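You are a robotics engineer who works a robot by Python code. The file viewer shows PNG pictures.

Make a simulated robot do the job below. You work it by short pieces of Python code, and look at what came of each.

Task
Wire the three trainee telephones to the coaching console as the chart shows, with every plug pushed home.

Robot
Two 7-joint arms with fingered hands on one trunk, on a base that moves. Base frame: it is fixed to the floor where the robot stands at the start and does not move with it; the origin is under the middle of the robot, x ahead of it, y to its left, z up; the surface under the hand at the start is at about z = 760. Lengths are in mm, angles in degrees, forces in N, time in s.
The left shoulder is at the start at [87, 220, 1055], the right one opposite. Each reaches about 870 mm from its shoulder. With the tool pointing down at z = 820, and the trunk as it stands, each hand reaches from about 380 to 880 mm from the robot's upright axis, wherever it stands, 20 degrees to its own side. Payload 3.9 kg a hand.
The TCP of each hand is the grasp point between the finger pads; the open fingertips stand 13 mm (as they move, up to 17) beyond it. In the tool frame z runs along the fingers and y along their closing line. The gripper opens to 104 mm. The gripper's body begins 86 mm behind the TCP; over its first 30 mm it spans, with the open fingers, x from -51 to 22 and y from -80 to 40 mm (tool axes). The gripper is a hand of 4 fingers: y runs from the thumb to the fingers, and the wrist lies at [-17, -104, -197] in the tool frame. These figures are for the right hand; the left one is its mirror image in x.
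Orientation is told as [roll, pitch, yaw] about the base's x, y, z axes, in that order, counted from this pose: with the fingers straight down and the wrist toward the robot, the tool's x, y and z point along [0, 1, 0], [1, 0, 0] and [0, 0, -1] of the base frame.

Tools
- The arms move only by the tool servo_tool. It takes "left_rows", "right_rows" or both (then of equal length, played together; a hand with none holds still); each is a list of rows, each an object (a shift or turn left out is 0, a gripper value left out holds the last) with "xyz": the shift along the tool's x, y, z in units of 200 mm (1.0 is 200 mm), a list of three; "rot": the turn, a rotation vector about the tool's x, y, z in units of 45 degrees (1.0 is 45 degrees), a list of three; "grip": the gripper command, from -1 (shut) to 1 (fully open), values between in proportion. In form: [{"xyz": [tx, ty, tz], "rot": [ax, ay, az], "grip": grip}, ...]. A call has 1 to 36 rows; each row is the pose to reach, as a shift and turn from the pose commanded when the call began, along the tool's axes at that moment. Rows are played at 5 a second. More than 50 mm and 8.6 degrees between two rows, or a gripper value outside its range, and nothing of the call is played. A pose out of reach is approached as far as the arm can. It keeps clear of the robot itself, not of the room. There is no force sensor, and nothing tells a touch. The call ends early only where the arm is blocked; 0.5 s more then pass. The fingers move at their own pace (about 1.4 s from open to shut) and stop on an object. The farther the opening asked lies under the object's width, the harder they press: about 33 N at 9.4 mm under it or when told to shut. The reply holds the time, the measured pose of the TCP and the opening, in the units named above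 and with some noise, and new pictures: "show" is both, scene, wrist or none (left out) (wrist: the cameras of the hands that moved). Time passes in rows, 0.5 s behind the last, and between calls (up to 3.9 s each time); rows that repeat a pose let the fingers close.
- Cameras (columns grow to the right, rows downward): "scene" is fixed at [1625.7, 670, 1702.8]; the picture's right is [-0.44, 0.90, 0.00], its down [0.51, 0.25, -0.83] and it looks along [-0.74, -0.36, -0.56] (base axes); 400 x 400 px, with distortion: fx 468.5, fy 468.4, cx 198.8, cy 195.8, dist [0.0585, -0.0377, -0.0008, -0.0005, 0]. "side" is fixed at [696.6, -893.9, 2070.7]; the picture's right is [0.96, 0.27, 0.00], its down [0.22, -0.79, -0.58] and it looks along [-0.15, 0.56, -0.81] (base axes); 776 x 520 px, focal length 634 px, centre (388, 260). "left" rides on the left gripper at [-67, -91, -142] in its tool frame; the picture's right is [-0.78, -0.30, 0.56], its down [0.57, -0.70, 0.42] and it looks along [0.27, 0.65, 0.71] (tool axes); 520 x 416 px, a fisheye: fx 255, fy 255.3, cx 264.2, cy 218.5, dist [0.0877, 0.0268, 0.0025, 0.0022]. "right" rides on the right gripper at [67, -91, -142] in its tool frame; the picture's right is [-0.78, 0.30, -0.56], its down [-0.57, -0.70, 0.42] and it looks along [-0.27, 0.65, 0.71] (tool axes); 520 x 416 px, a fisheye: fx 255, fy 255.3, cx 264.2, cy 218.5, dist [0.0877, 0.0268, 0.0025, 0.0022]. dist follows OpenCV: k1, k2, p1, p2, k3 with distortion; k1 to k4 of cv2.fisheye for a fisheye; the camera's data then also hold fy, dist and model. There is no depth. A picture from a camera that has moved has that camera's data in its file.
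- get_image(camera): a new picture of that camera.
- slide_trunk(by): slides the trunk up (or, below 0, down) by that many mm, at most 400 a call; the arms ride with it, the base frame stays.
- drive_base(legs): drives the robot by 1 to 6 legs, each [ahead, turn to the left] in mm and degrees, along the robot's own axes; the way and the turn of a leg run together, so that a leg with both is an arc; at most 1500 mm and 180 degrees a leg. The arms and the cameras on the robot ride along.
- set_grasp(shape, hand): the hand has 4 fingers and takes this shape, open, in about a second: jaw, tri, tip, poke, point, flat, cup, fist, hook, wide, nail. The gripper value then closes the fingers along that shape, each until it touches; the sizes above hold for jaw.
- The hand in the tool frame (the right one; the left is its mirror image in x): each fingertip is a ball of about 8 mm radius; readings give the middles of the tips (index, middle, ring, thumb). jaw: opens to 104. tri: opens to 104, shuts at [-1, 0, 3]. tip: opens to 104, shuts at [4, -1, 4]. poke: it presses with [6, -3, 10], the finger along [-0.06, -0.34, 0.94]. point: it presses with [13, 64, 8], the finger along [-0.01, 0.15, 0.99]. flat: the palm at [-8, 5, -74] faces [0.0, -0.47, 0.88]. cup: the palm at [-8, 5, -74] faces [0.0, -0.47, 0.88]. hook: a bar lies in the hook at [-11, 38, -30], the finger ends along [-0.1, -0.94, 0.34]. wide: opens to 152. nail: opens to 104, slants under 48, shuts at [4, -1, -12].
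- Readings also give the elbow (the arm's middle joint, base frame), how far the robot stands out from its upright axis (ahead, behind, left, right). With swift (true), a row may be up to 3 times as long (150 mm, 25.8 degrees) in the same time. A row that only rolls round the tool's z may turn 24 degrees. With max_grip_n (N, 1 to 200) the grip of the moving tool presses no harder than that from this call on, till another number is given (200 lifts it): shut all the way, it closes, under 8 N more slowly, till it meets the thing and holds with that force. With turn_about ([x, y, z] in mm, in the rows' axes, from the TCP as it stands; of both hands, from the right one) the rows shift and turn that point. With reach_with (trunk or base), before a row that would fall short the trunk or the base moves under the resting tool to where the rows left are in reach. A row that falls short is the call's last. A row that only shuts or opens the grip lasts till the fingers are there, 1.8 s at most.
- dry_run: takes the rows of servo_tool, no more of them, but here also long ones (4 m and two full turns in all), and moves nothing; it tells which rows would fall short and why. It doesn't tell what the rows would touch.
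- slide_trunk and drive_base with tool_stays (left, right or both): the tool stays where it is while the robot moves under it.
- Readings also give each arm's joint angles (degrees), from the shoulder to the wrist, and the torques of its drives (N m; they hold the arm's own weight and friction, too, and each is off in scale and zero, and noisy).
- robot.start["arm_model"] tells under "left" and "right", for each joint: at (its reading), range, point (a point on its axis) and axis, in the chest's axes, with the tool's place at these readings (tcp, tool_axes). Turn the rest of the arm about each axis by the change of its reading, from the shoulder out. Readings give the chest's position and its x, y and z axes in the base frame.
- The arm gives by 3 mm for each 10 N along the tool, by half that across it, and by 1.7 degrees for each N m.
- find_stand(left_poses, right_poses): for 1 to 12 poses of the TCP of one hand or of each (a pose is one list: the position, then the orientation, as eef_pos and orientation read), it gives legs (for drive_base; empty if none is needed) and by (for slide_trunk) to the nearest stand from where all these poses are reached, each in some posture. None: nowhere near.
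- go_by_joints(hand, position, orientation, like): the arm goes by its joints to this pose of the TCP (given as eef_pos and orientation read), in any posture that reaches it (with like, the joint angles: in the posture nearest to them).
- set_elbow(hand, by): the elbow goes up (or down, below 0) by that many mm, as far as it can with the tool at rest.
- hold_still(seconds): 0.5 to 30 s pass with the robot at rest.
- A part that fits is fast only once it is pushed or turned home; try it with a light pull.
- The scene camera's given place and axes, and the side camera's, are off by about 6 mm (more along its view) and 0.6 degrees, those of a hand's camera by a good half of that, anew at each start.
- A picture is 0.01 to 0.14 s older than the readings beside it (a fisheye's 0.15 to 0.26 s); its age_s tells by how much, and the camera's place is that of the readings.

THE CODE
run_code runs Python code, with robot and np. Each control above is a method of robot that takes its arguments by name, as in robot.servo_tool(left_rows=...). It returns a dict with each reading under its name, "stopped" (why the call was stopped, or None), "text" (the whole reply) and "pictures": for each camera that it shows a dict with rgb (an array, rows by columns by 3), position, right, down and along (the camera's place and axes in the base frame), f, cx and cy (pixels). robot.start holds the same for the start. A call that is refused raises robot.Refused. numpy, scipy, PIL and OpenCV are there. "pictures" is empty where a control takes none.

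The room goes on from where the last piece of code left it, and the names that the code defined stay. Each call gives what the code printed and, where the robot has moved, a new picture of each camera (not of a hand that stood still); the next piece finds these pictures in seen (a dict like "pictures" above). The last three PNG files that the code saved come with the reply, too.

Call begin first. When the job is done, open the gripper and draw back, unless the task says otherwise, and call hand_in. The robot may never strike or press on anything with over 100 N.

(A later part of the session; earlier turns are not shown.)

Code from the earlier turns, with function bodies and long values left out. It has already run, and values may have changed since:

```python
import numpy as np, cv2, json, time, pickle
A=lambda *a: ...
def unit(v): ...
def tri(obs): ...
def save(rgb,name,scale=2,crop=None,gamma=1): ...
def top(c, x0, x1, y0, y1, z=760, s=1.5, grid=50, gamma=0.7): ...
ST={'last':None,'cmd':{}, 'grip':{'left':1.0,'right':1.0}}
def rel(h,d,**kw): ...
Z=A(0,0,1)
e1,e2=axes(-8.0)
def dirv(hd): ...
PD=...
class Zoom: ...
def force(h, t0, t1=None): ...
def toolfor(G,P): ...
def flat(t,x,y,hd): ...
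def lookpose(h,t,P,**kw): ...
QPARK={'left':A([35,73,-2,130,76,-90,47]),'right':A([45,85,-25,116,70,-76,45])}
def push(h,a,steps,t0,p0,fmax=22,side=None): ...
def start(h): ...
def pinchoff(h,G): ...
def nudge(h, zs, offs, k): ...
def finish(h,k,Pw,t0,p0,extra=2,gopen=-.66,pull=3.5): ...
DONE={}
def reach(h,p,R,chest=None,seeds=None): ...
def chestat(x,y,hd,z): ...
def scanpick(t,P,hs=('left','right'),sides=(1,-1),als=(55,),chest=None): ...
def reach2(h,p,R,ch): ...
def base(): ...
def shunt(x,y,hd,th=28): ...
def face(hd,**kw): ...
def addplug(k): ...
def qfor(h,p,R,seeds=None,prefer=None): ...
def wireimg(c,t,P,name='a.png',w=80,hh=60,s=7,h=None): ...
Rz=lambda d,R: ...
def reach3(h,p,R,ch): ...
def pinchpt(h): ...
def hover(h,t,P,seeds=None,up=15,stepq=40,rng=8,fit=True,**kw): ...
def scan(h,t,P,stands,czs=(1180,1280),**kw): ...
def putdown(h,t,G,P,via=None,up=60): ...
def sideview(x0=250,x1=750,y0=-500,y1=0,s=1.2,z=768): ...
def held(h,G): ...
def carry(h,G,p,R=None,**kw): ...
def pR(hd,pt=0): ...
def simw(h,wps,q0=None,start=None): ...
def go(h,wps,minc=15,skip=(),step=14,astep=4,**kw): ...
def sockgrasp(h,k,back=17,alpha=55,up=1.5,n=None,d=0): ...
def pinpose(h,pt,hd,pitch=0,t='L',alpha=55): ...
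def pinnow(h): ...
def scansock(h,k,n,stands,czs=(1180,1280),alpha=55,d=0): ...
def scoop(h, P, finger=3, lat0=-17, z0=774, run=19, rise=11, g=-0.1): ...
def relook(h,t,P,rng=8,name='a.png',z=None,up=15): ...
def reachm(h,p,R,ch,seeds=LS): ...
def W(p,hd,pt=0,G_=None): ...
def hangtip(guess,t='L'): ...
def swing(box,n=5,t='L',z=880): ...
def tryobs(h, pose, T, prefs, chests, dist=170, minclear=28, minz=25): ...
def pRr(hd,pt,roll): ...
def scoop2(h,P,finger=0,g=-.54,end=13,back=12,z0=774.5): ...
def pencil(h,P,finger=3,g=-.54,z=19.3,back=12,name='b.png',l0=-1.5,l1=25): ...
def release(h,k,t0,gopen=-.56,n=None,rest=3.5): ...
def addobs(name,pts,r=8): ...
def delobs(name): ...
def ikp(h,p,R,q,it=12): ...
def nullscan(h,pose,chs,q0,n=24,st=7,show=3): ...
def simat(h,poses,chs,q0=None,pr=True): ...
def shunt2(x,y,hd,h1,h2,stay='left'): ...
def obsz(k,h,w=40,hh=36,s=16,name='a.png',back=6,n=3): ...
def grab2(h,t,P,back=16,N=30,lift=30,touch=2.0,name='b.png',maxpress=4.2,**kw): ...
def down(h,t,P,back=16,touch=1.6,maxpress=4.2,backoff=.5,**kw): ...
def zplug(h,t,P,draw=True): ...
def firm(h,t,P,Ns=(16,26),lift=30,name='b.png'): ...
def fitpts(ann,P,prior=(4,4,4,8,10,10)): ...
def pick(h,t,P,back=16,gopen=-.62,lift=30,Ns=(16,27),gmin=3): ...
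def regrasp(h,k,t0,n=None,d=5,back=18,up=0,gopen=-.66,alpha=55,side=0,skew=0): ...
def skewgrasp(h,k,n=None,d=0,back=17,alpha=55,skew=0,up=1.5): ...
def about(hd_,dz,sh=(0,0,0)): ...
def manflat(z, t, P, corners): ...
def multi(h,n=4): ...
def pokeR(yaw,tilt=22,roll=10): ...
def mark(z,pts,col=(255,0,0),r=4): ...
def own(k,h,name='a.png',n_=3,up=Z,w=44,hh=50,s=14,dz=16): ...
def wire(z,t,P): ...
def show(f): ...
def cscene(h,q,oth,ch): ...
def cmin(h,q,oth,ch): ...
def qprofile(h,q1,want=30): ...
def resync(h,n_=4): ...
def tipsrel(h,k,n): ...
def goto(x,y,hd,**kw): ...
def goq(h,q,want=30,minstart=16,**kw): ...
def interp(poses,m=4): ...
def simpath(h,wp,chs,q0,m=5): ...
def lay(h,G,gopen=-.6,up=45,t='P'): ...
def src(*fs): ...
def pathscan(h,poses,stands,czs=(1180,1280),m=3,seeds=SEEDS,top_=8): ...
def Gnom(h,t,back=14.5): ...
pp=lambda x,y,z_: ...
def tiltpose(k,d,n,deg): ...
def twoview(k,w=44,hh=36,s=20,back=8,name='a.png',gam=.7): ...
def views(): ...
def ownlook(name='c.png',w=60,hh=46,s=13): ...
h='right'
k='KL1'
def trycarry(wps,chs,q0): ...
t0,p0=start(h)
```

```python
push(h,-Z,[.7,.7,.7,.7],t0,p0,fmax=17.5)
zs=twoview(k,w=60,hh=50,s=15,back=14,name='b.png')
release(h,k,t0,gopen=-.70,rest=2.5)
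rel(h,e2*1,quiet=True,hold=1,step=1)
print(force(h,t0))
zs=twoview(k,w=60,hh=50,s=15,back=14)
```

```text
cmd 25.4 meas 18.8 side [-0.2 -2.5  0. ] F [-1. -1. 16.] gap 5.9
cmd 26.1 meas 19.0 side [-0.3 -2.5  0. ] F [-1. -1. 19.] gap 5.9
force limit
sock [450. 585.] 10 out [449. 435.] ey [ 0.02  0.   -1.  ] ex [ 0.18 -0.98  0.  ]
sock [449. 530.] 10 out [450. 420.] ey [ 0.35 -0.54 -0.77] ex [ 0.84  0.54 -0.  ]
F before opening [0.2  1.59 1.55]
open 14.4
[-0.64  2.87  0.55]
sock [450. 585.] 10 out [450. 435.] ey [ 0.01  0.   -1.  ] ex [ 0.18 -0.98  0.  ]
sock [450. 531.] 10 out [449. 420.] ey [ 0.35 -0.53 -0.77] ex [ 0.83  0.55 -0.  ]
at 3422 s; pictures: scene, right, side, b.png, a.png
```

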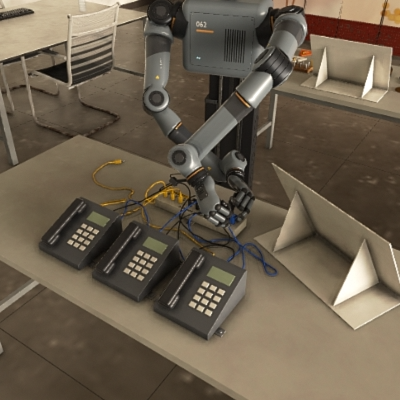

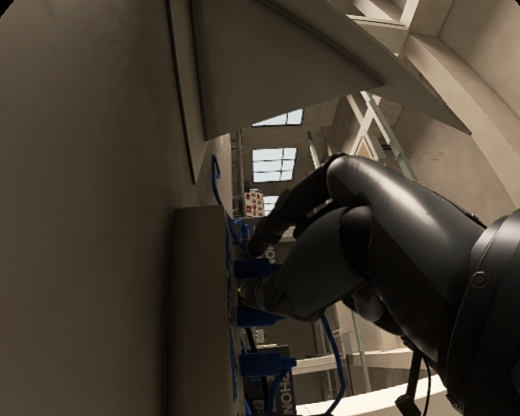

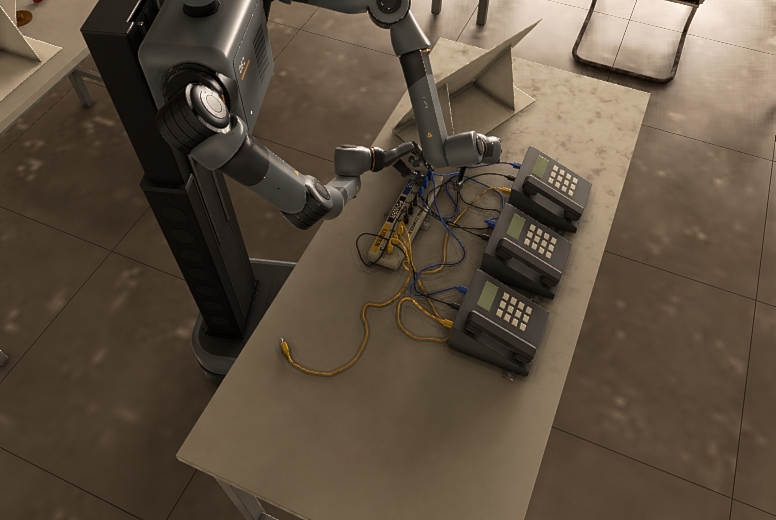

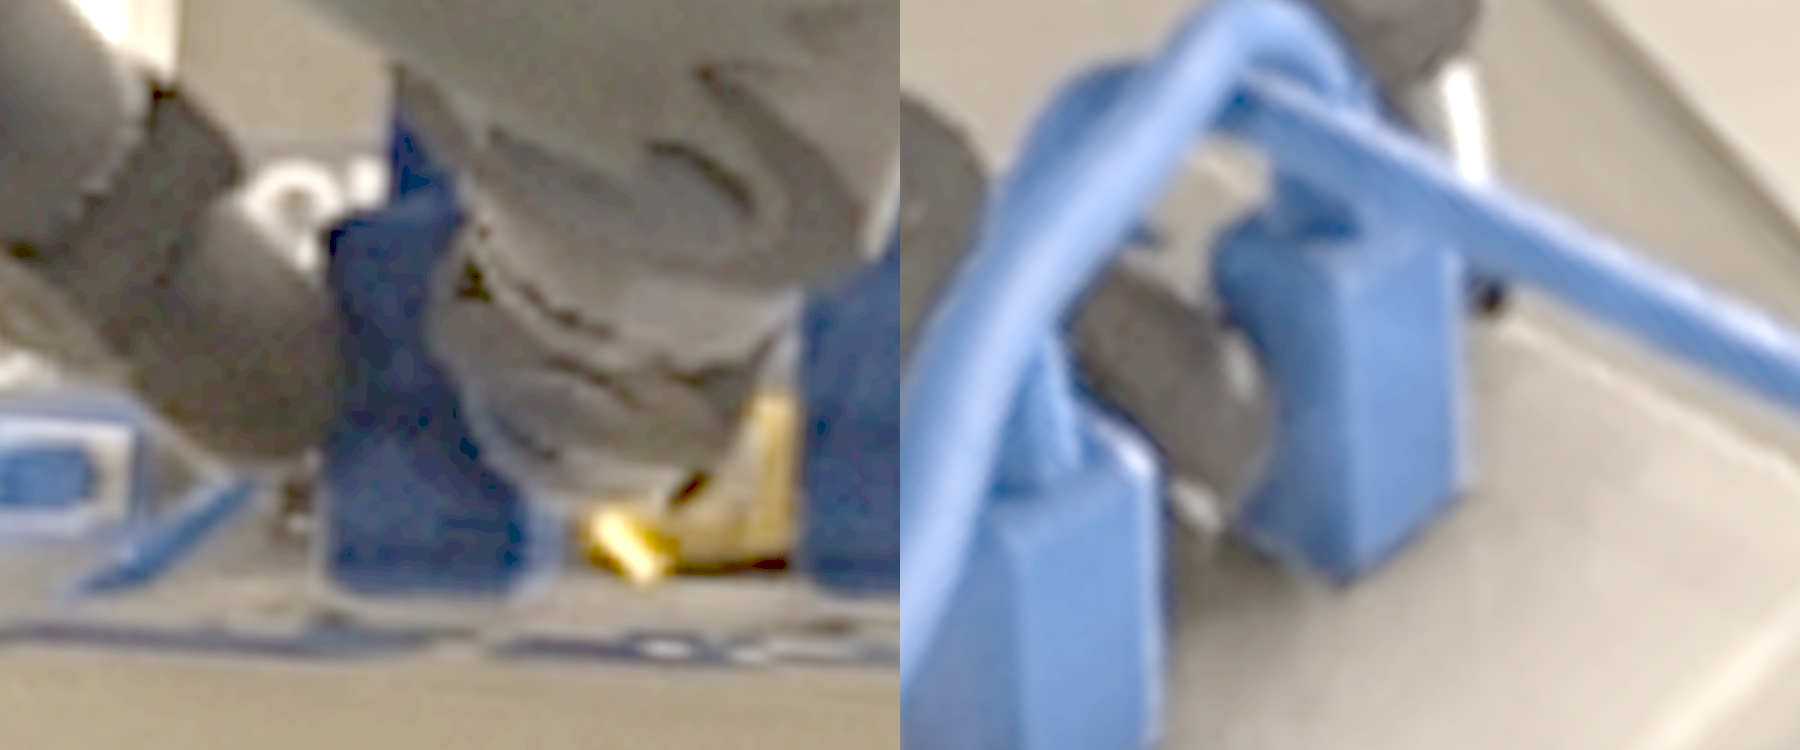

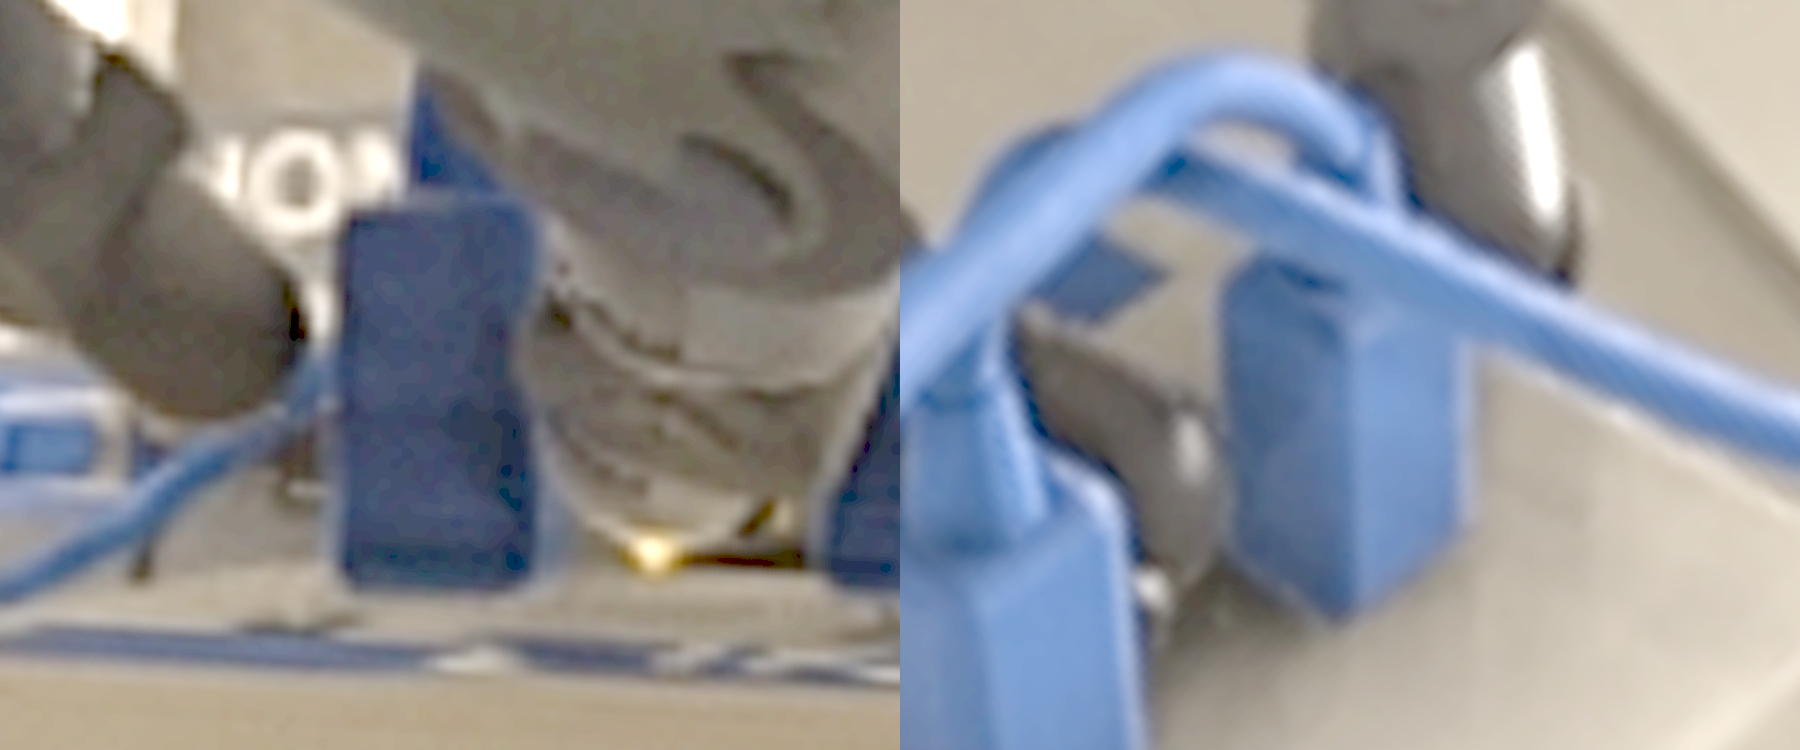

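```python
rel(h,e2*1.2+Z*1,quiet=True,hold=1,step=1)
print(force(h,t0))
for i in range(4):
    rel(h,-e1*6+Z*1,quiet=True,hold=1,step=3); print(force(h,t0))
zs=twoview(k,w=60,hh=50,s=15,back=14)
```

```text
[ 0.56  1.59 -0.11]
[ 0.31 -0.13  0.25]
[-0.28 -0.13  0.49]
[ 0.53  0.66 -0.41]
[ 1.04  1.   -0.4 ]
sock [449. 584.] 10 out [450. 434.] ey [-0.02 -0.   -1.  ] ex [ 0.14 -0.99  0.  ]
sock [450. 531.] 10 out [450. 421.] ey [ 0.35 -0.53 -0.78] ex [ 0.83  0.55 -0.  ]
at 3429 s; pictures: scene, right, side, a.png
```

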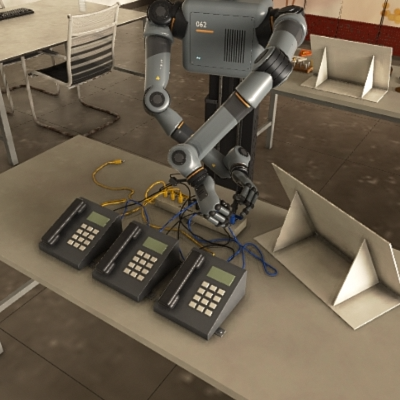

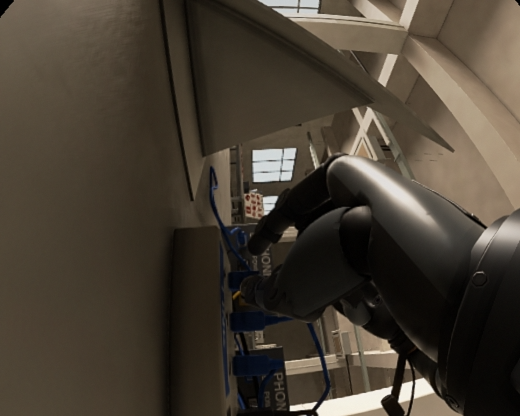

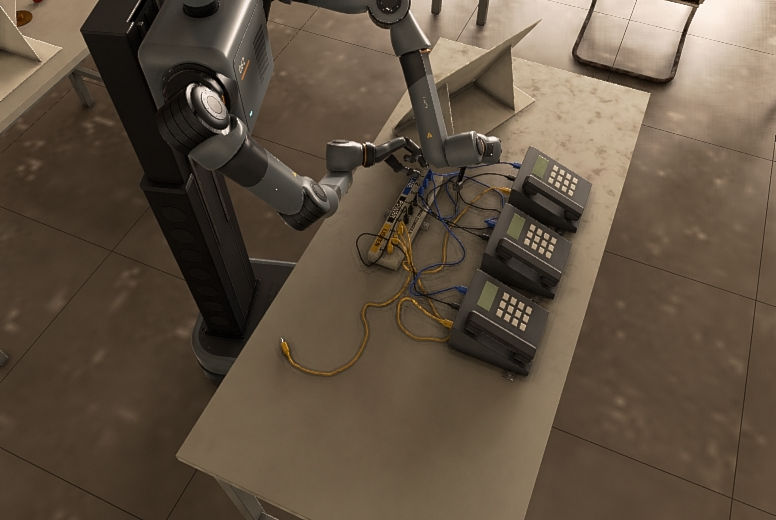

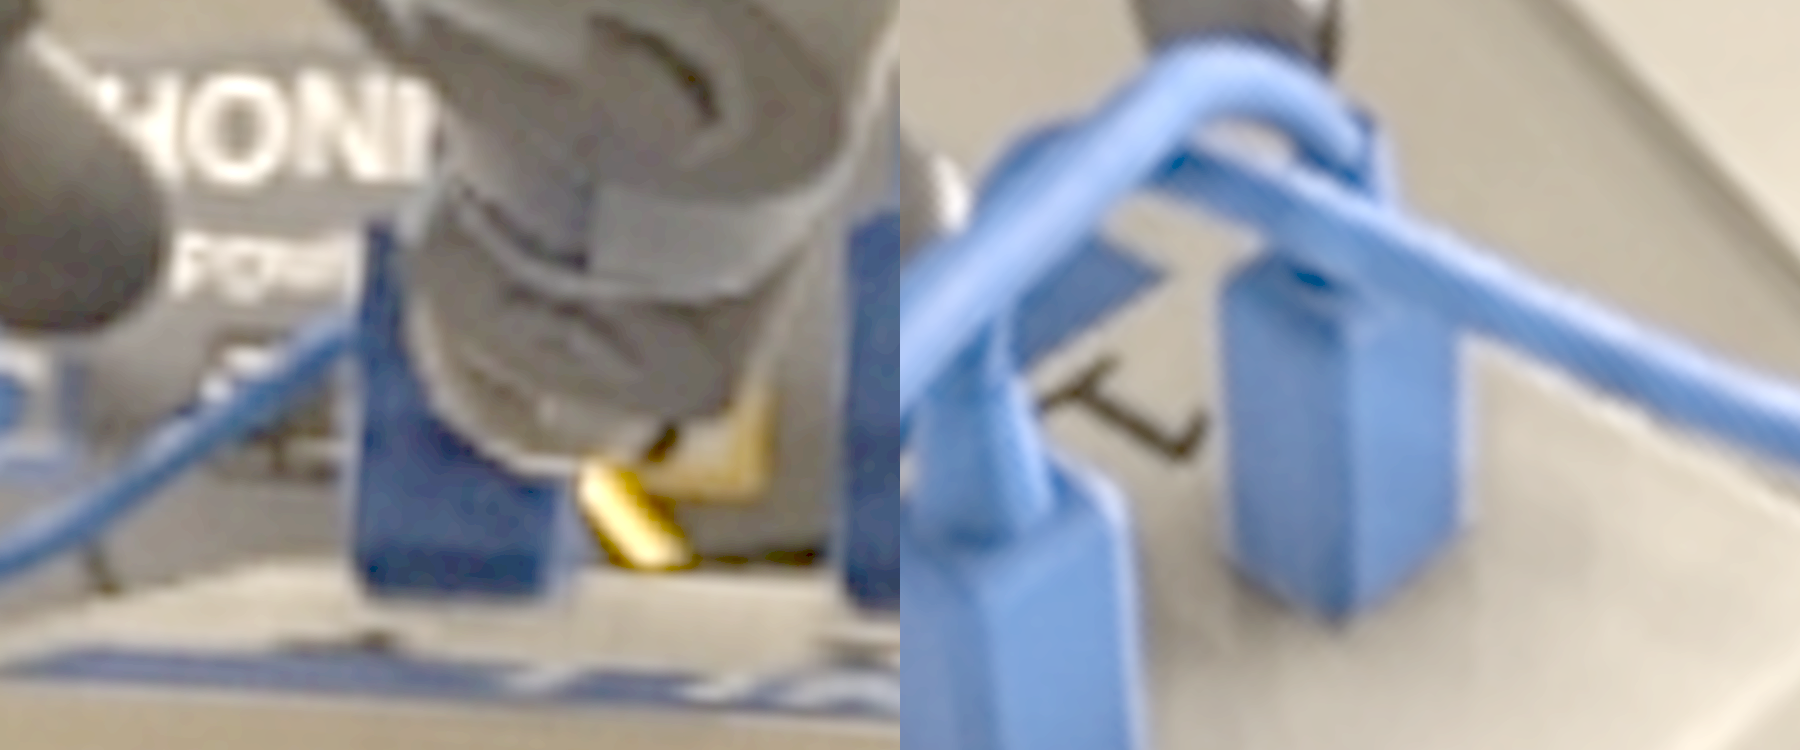

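```python
DONE[k]='B2s1'; addplug(k)
p,R=ST['cmd']['left']
go('left',[(p+Z*80-e2*8,R),(p+Z*200-e2*15,R)],step=16,minc=26)
p,R=ST['cmd']['right']
go('right',[(p-e1*14+Z*8,R)],step=6,skip=('plugKL','console','cordB3','archB'))
c=multi('right',3); save(c['rgb'],'c.png',scale=6,crop=(160,220,320,416),gamma=.6)
p,R=ST['cmd']['right']
go('right',[(p+Z*50-e2*10,R),(p+Z*150-e2*60,R)],step=14,skip=('plugKL','console','cordB3'))
```

```text
sim left err 0 margin 22 [ 108.   33. -115.   90.   81.  -93.   70.] {}
left t 3431.9 pos [ 594.6  275.1 1091.6] rpy [48.1 11.3 25.5] gap 16.2 err [-0.03  1.46  0.53] [-0.11 -0.07 -0.06] 
   q [ 105.3   34.  -111.5   90.1   78.2  -95.7   69.2] elbow [ 347.3  336.2 1395.6] stopped None
sim right err 0 margin 27 [ 35.   4. -99.  65. -52. -68.  70.] {'console': (12, 'hand5'), 'plugKL3': (30, 'hand5'), 'plugKL2': (29, 'hand5'), 'plugKL1': (24, 'hand0'), 'table': (30, 'hand18')}
right t 3432.9 pos [448.3 267.9 827.3] rpy [-54.  -23.1  68.9] gap 15.0 err [-0.63  2.02  3.06] [0.39 0.03 0.18] 
   q [  36.9    3.5 -101.3   65.4  -49.4  -69.8   71.2] elbow [ 295.2 -123.6 1054.5] stopped None
sim right err 0 margin 30 [ 28.  21. -85. 105. -51. -72.  42.] {'plugKL3': (29, 'hand5'), 'plugKL2': (24, 'hand0'), 'cordB3': (27, 'hand5'), 'plugKL1': (24, 'hand0')}
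right t 3436.2 pos [439.5 207.2 976.8] rpy [-54.1 -23.1  68.8] gap 15.0 err [-1.08  0.73  2.56] [ 0.35 -0.06  0.04] 
   q [ 40.9  22.7 -94.7 106.6 -43.1 -80.2  50.5] elbow [ 337.  -207.4 1083.5] stopped None
at 3436 s; pictures: scene, right, left, side, c.png
```

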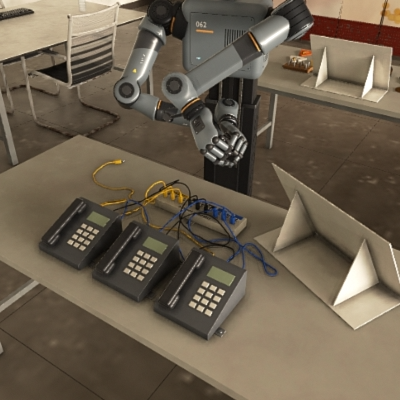

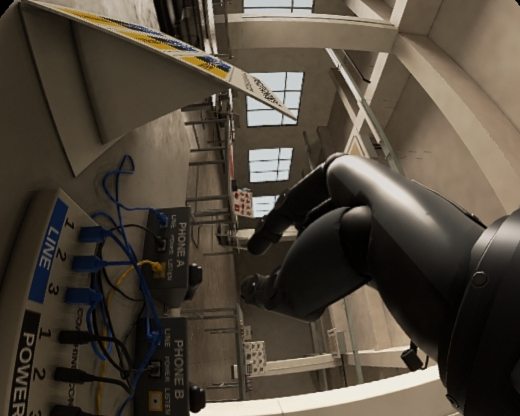

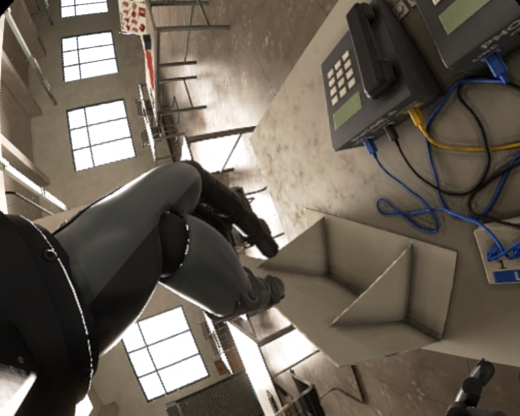

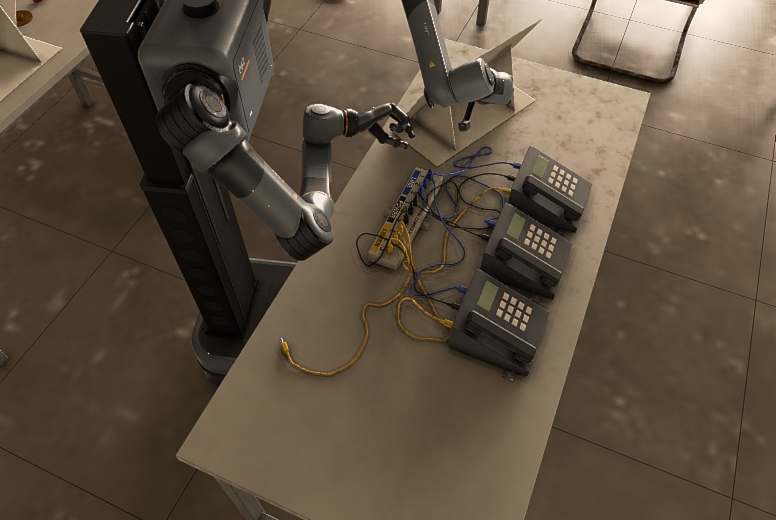

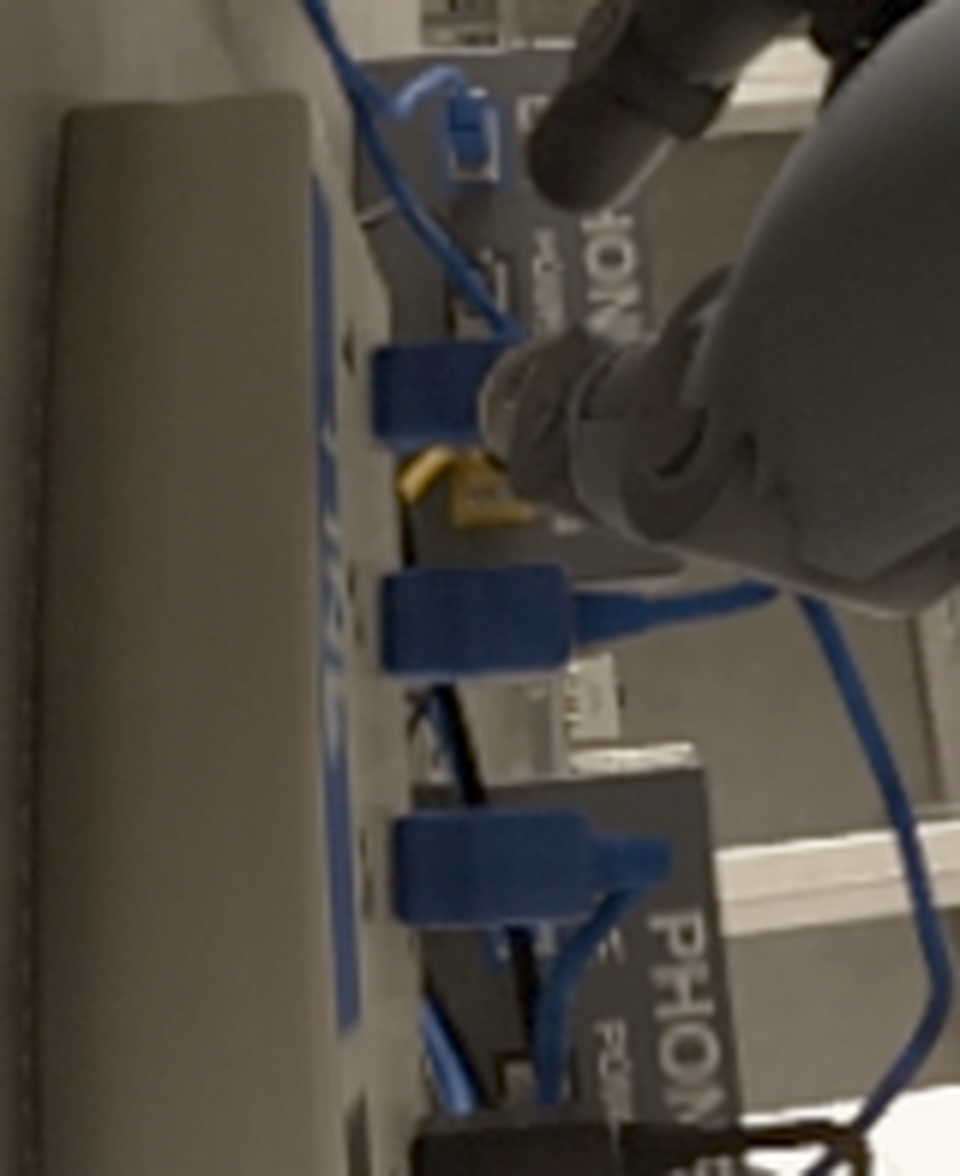

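```python
p,R=ST['cmd']['right']
go('right',[(p-e2*120+Z*60+e1*40,R)],step=20)
cR1=multi('right',3)
p,R=ST['cmd']['left']
go('left',[(p+Z*90,R)],step=20)
goq('left',QPARK['left'])
goq('right',QPARK['right'])
views()
```

```text
sim right err 0 margin 13 [ 26.  49. -81. 131. -48. -69.  42.] {}
right t 3438.2 pos [ 463.7   83.6 1036.2] rpy [-54.1 -23.2  68.8] gap 15.0 err [0.21 1.53 1.96] [ 0.45 -0.1   0.04] 
   q [ 40.3  51.3 -92.1 131.2 -44.  -75.2  51. ] elbow [ 333.5 -338.7 1149.7] stopped None
sim left err 0 margin 20 [ 119.   36. -116.   91.   89.  -95.   64.] {}
left t 3440.1 pos [ 593.3  273.9 1181.6] rpy [48.1 11.4 25.5] gap 16.2 err [-1.33  0.26  0.53] [-0.15  0.02 -0.06] 
   q [ 112.6   38.6 -107.6   91.6   82.4 -100.9   63.1] elbow [ 332.7  344.4 1440. ] stopped None
goq guard start 78 goal 72 worst 55 z 1181/1274 min 1140
goq vias 0 clear 30
left t 3447.0 pos [ 497.8  346.6 1274.6] rpy [-7.3 -2.6  1.6] gap 16.2 err [-0.97 -0.64 -0.31] [-0.22  0.13 -0.14] 
   q [ 35.3  82.7  -5.  130.2  81.9 -81.8  48.4] elbow [ 122.6  553.1 1292.8] stopped None
left clear {}
goq guard start 95 goal 327 worst 95 z 1035/1246 min 1031
goq vias 0 clear 30
right t 3452.8 pos [ 665.2 -195.1 1246.9] rpy [-0.2 -3.8  6.1] gap 15.0 err [ 0.58  1.07 -0.35] [ 0.09  0.03 -0.16] 
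   q [ 42.5  82.7 -22.  116.1  68.1 -77.7  44.6] elbow [ 288.2 -422.9 1304.9] stopped None
right clear {}
at 3453 s; pictures: scene, right, left, side, a.png, b.png
```

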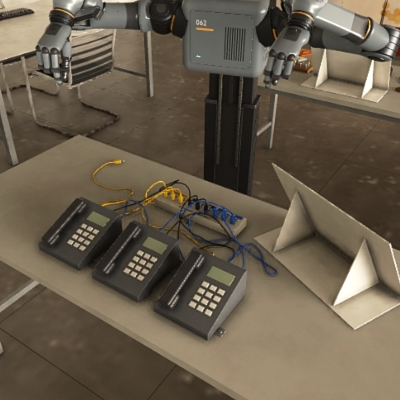

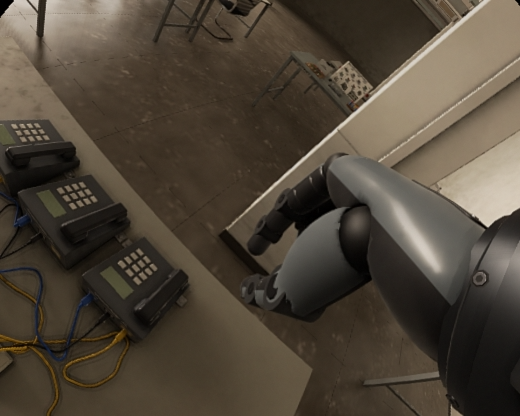

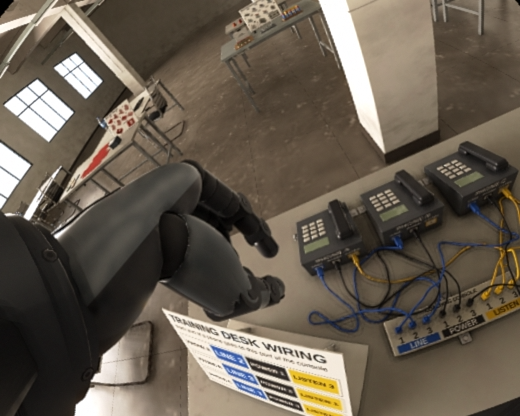

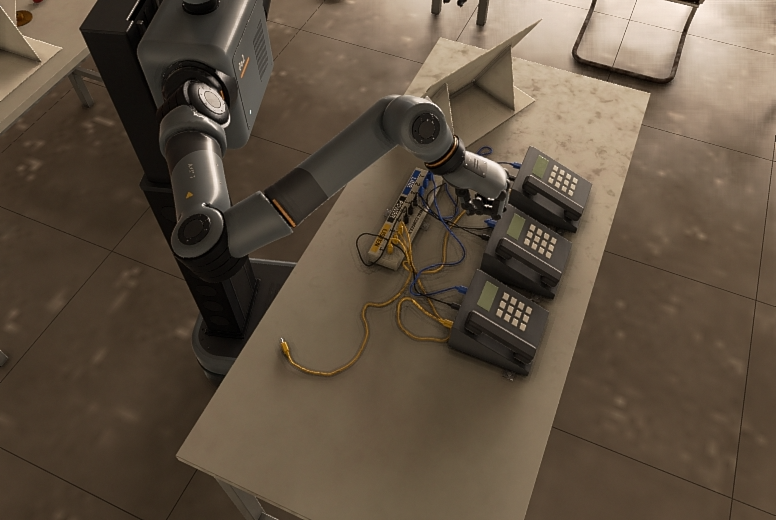

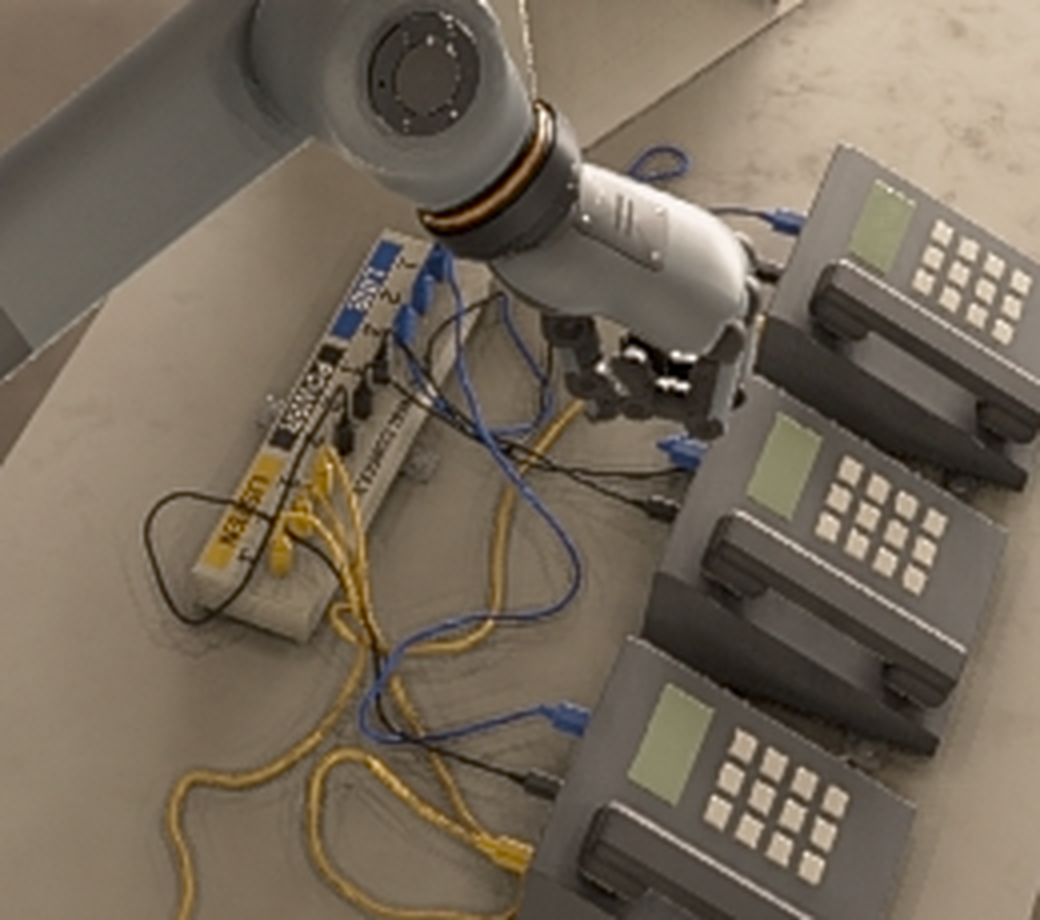

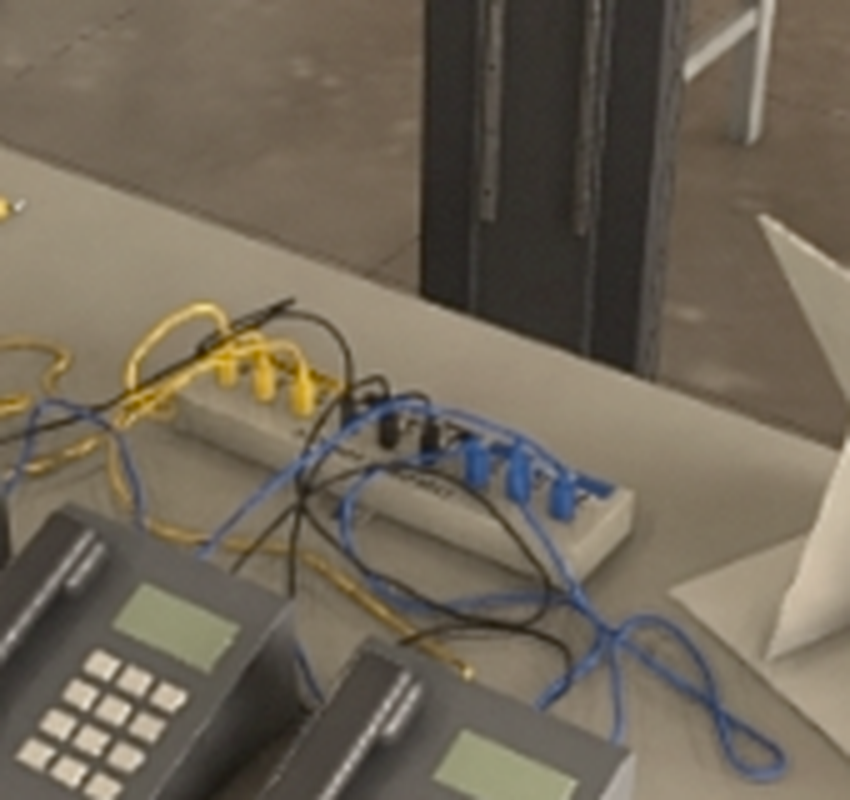

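```python
cl_=multi('left',3); cr_=multi('right',3)
T_=A([600,40,800])
zl=Zoom(cl_,T_,w=300,h=260,s=3.2,up=e1); zr=Zoom(cr_,T_,w=300,h=260,s=3.2,up=e1)
save(np.hstack([zl.im,zr.im]),'c.png',scale=1,gamma=.65)
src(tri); print([a for a in dir(zl) if not a.startswith('_')]); print(cl_['position'],cr_['position'])
```

```text
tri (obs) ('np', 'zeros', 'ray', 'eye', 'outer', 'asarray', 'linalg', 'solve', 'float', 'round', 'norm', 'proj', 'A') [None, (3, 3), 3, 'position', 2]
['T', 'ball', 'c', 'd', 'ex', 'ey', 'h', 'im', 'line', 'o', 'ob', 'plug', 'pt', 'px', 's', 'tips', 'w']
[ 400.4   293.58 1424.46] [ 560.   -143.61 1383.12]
at 3454 s; pictures: scene, side, c.png
```

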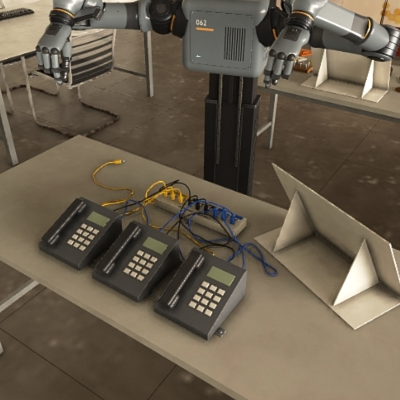

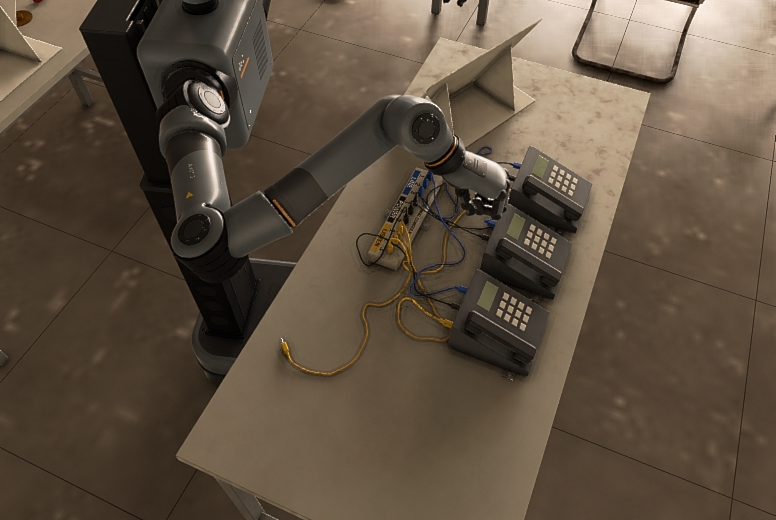

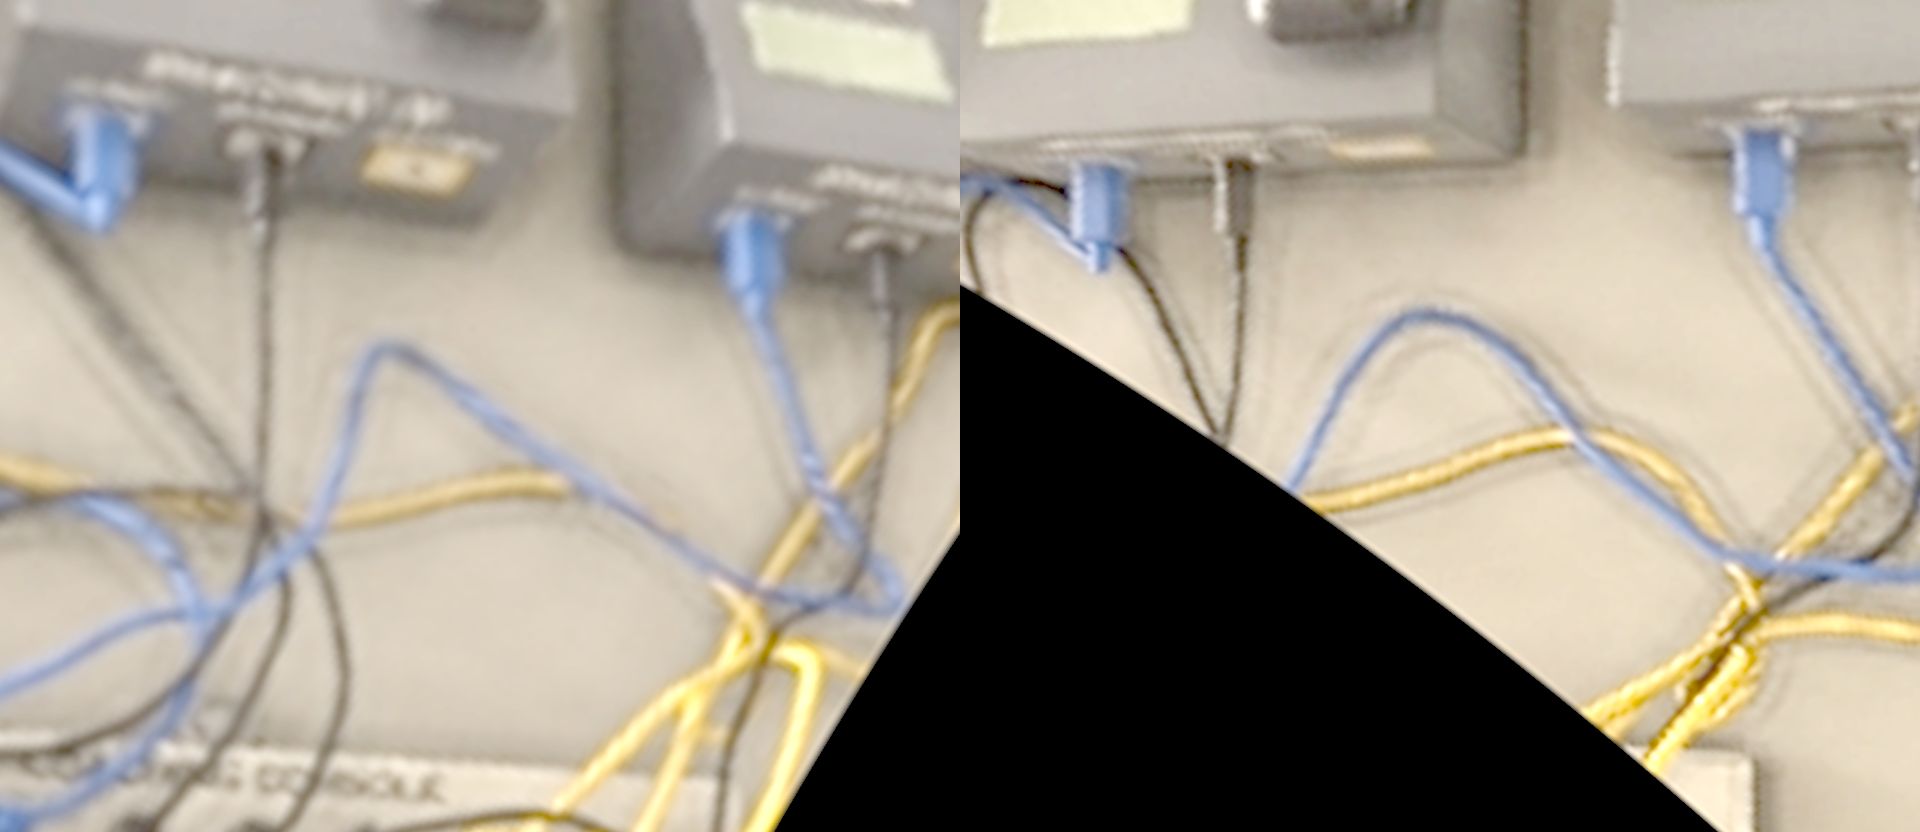

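```python
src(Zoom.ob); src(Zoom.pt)
def ptsz(z,u,v):
    p=z.T+z.ex*(u-z.w*z.s/2)/z.s+z.ey*(v-z.h*z.s/2)/z.s
    return z.c['position'],unit(p-z.c['position'])
def poly(z,uv,m=30):
    uv=A(uv); o=[]
    for a_,b_ in zip(uv[:-1],uv[1:]): o+= [a_+(b_-a_)*f_ for f_ in np.linspace(0,1,m)]
    return o
Lp=poly(zl,[(225,615),(315,535),(345,440),(360,365),(385,345),(420,358),(480,405),(570,475),(680,545),(760,595),(860,610)])
Rp=[(1295,485),(1335,400),(1385,330),(1430,314),(1500,345),(1570,430),(1640,495),(1740,560),(1850,572)]
for u,v in Rp:
    o1,d1=ptsz(zr,u-960,v); best=None
    for a_ in Lp:
        o2,d2=ptsz(zl,*a_); s_=np.linalg.lstsq(np.c_[d1,-d2],o2-o1,rcond=None)[0]; p1,p2_=o1+d1*s_[0],o2+d2*s_[1]; e=np.linalg.norm(p1-p2_)
        if 755<p1[2]<920 and (best is None or e<best[0]): best=(e,(p1+p2_)/2,a_)
    print((u,v),round(best[0],1),best[1].round(),best[2].round())
```

```text
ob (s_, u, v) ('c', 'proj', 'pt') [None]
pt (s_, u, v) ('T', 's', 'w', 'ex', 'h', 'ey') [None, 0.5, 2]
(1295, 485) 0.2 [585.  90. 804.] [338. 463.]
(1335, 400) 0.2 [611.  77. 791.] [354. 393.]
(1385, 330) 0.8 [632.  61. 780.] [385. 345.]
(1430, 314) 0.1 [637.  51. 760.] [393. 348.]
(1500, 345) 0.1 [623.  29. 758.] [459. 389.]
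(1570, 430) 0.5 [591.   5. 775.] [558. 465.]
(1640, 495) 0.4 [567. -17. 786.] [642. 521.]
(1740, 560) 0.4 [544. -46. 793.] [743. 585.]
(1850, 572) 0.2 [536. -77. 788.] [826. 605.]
at 3454 s; pictures: none, as the robot has not moved
```

```python
addobs('cordB2',[(493,260,850),(500,220,885),(540,150,865),(585,90,806)],r=5)
h='left'; t='Y'; k='BY'; n=None
print(PD['Y'])
P=flat(t,277,-297,143)
Gn=Gnom(h,t,15)
pk,Rk=lookpose(h,t,P)
poses=[(pk+Z*15,Rk),toolfor(Gn,P),toolfor(Gn,(P[0]+Z*60,P[1])),toolfor(Gn,(A([320,-290,900]),pR(190,0))),toolfor(Gn,(A([360,-280,940]),pR(240,0))),toolfor(Gn,(A([400,-260,950]),pR(290,0)))]
stands=[]
for hd in (-50,-40,-30):
    for ah in (400,470):
        for lf in (180,280):
            b_=P[0][:2]-dirv(hd)[:2]*ah-dirv(hd+90)[:2]*lf; stands.append((int(b_[0]),int(b_[1]),hd))
res=pathscan(h,poses,stands,czs=(1290,),m=2,seeds=[A([20,50,-45,100,0,-70,110]),A([30,60,-45,110,30,-60,80])],top_=14)
```

```text
{'L': 25.5, 'W': 11.2, 'H': 11.2, 'nl': 14, 'nw': 3.5, 'nh': 3.5, 'rnd': True}
(21, (-239, -116, -50), 1290, [45, 40, -47, 40, 108, -82, -55], [-12, 45, -13, 122, -1, -80, 129])
(21, (-220, -217, -30), 1290, [55, 26, -59, 35, 109, -85, -60], [-1, 46, -26, 121, 1, -76, 123])
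(19, (-198, -132, -40), 1290, [49, 34, -55, 48, 109, -79, -50], [-4, 39, -24, 122, -7, -84, 126])
(18, (-263, -209, -40), 1290, [53, 29, -39, 21, 95, -91, -68], [-11, 53, -14, 120, 7, -71, 126])
(17, (-162, -52, -50), 1290, [42, 40, -50, 58, 106, -73, -40], [-7, 29, -23, 123, -16, -91, 127])
(15, (-209, -339, -30), 1290, [43, 51, -60, 64, 114, -81, -58], [-25, 61, -9, 128, 9, -60, 124])
(13, (-209, -254, -40), 1290, [37, 53, -52, 68, 112, -78, -52], [-27, 52, -8, 130, 2, -69, 126])
(11, (-194, -170, -50), 1290, [29, 55, -44, 72, 109, -75, -45], [-27, 42, -8, 132, -6, -78, 128])
(11, (-159, -252, -30), 1290, [44, 45, -62, 72, 110, -75, -47], [-16, 46, -23, 132, -5, -75, 123])
(9, (-145, -177, -40), 1290, [38, 49, -55, 77, 108, -71, -40], [-18, 37, -22, 133, -14, -83, 125])
(7, (-118, -106, -50), 1290, [31, 52, -49, 83, 105, -66, -33], [-21, 27, -22, 133, -24, -88, 125])
at 3454 s; pictures: none, as the robot has not moved
```

```python
goto(-215,-215,-32)
print(ST['last']['chest position'])
c=multi('left',3)
save(top(c,200,600,-480,-60,z=768,s=2.2,grid=50),'c.png',scale=1)
```

```text
base [23.3, 32.1, 46.5] None
base [-215.4, -217.3, 46.7] None
base [-211.8, -215.8, -31.9] None
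[-211.8 -215.8  -31.9]
[-211.8, -216.6, 1298.4]
at 3463 s; pictures: scene, right, left, side, c.png
```

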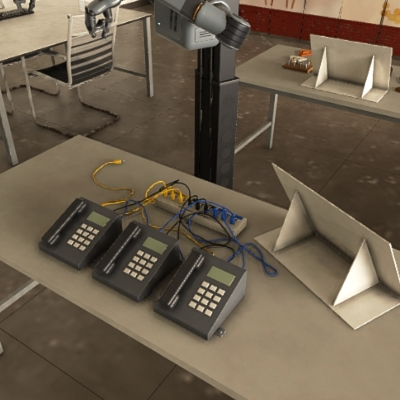

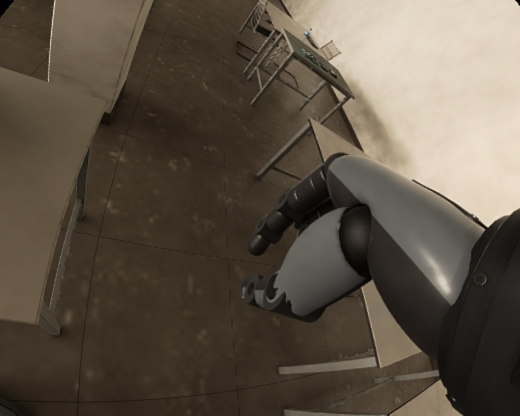

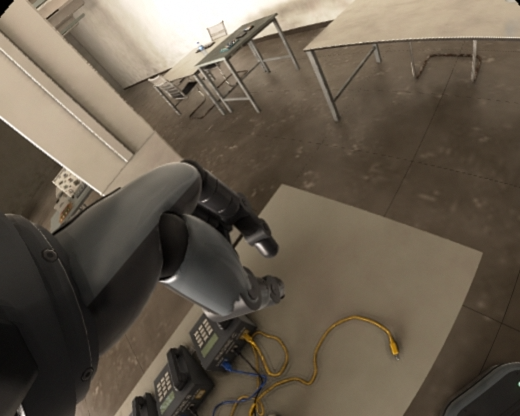

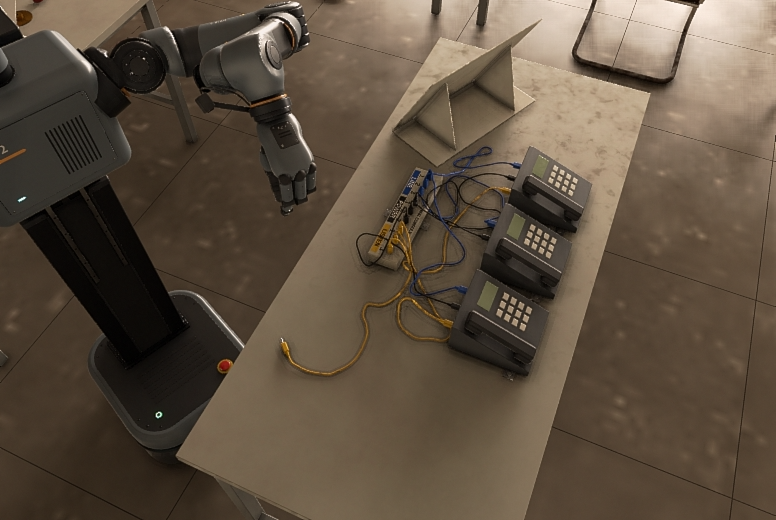

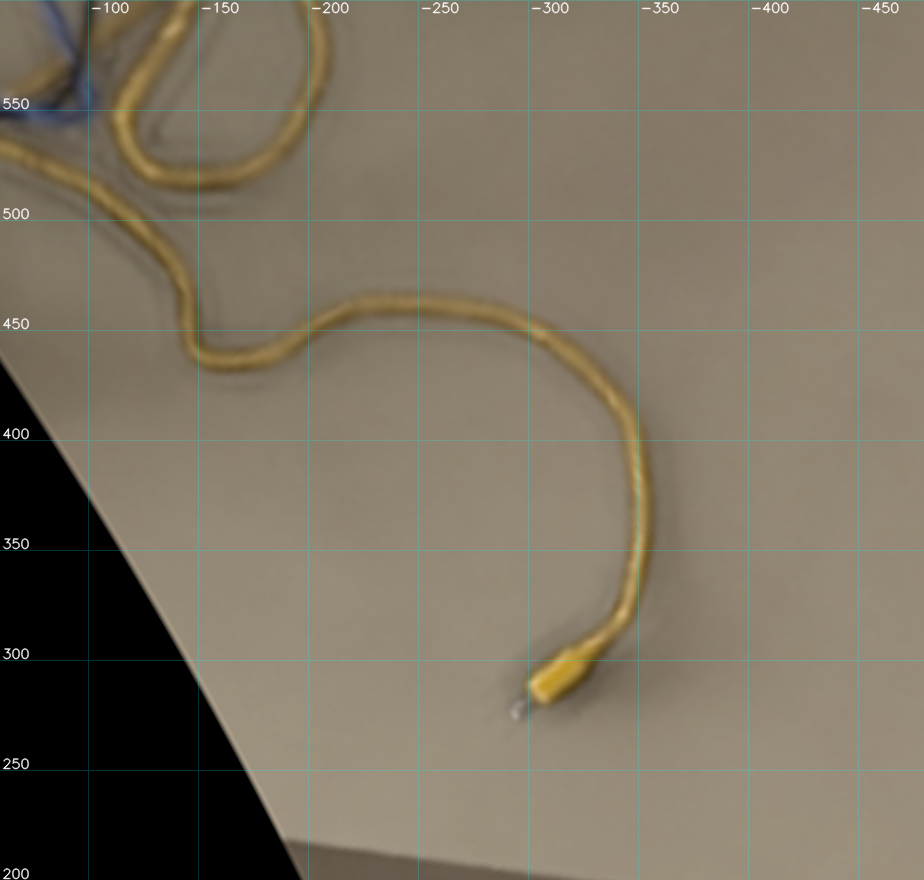

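```python
P=flat(t,285,-303,130)
pk,Rk=lookpose(h,t,P)
poses=[(pk+Z*15,Rk),toolfor(Gn,P),toolfor(Gn,(P[0]+Z*60,P[1])),toolfor(Gn,(A([320,-300,900]),pR(185,0))),toolfor(Gn,(A([390,-300,930]),pR(240,0)))]
stands=[(-212,-216,hd) for hd in (-32,-40,-48,-56)]+[(-180,-140,-45),(-180,-140,-55),(-200,-80,-55),(-160,-60,-62)]
res=pathscan(h,poses,stands,czs=(1200,1295),m=2,seeds=[A([20,60,-45,100,70,-30,50]),A([30,60,-45,110,30,-60,80])],top_=16)
```

```text
(27, (-212, -216, -40), 1295, [50, 39, -63, 48, 113, -85, -63], [-9, 81, -25, 116, 40, -25, 90])
(26, (-212, -216, -48), 1295, [49, 52, -91, 41, -37, 78, 94], [-35, 84, -7, 118, 32, -18, 100])
(26, (-200, -80, -55), 1295, [48, 38, -53, 38, 110, -84, -60], [-17, 73, -16, 117, 27, -35, 104])
(23, (-180, -140, -45), 1295, [49, 38, -61, 51, 112, -81, -56], [-10, 72, -23, 120, 28, -36, 98])
(21, (-212, -216, -32), 1200, [62, 40, -70, 57, 120, -88, -55], [9, 82, -26, 123, 57, -40, 81])
(21, (-180, -140, -55), 1295, [48, 55, -90, 47, -34, 72, 100], [-36, 74, -4, 123, 23, -29, 105])
(20, (-160, -60, -62), 1295, [49, 54, -93, 44, -29, 70, 103], [-32, 67, -6, 124, 18, -38, 109])
(18, (-212, -216, -40), 1200, [53, 54, -63, 70, 119, -86, -52], [-23, 100, -5, 125, 53, -23, 95])
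(16, (-200, -80, -55), 1200, [48, 54, -53, 65, 116, -84, -46], [-28, 86, 2, 127, 41, -39, 105])
(14, (-212, -216, -48), 1200, [41, 65, -52, 79, 119, -85, -50], [-38, 67, 20, 129, 58, -45, 70])
(13, (-212, -216, -56), 1295, [26, 61, -44, 69, 113, -81, -59], [-52, 70, 12, 121, 42, -22, 83])
(13, (-180, -140, -45), 1200, [51, 52, -60, 72, 117, -82, -44], [-16, 88, -9, 130, 42, -37, 102])
(12, (-212, -216, -56), 1200, [24, 73, -38, 85, 119, -84, -50], [-40, 44, 32, 132, 57, -59, 57])
(9, (-180, -140, -55), 1200, [35, 65, -46, 83, 116, -81, -42], [-40, 65, 18, 135, 44, -48, 85])
(8, (-160, -60, -62), 1200, [34, 63, -42, 80, 114, -79, -38], [-38, 68, 13, 135, 35, -50, 100])
at 3463 s; pictures: none, as the robot has not moved
```

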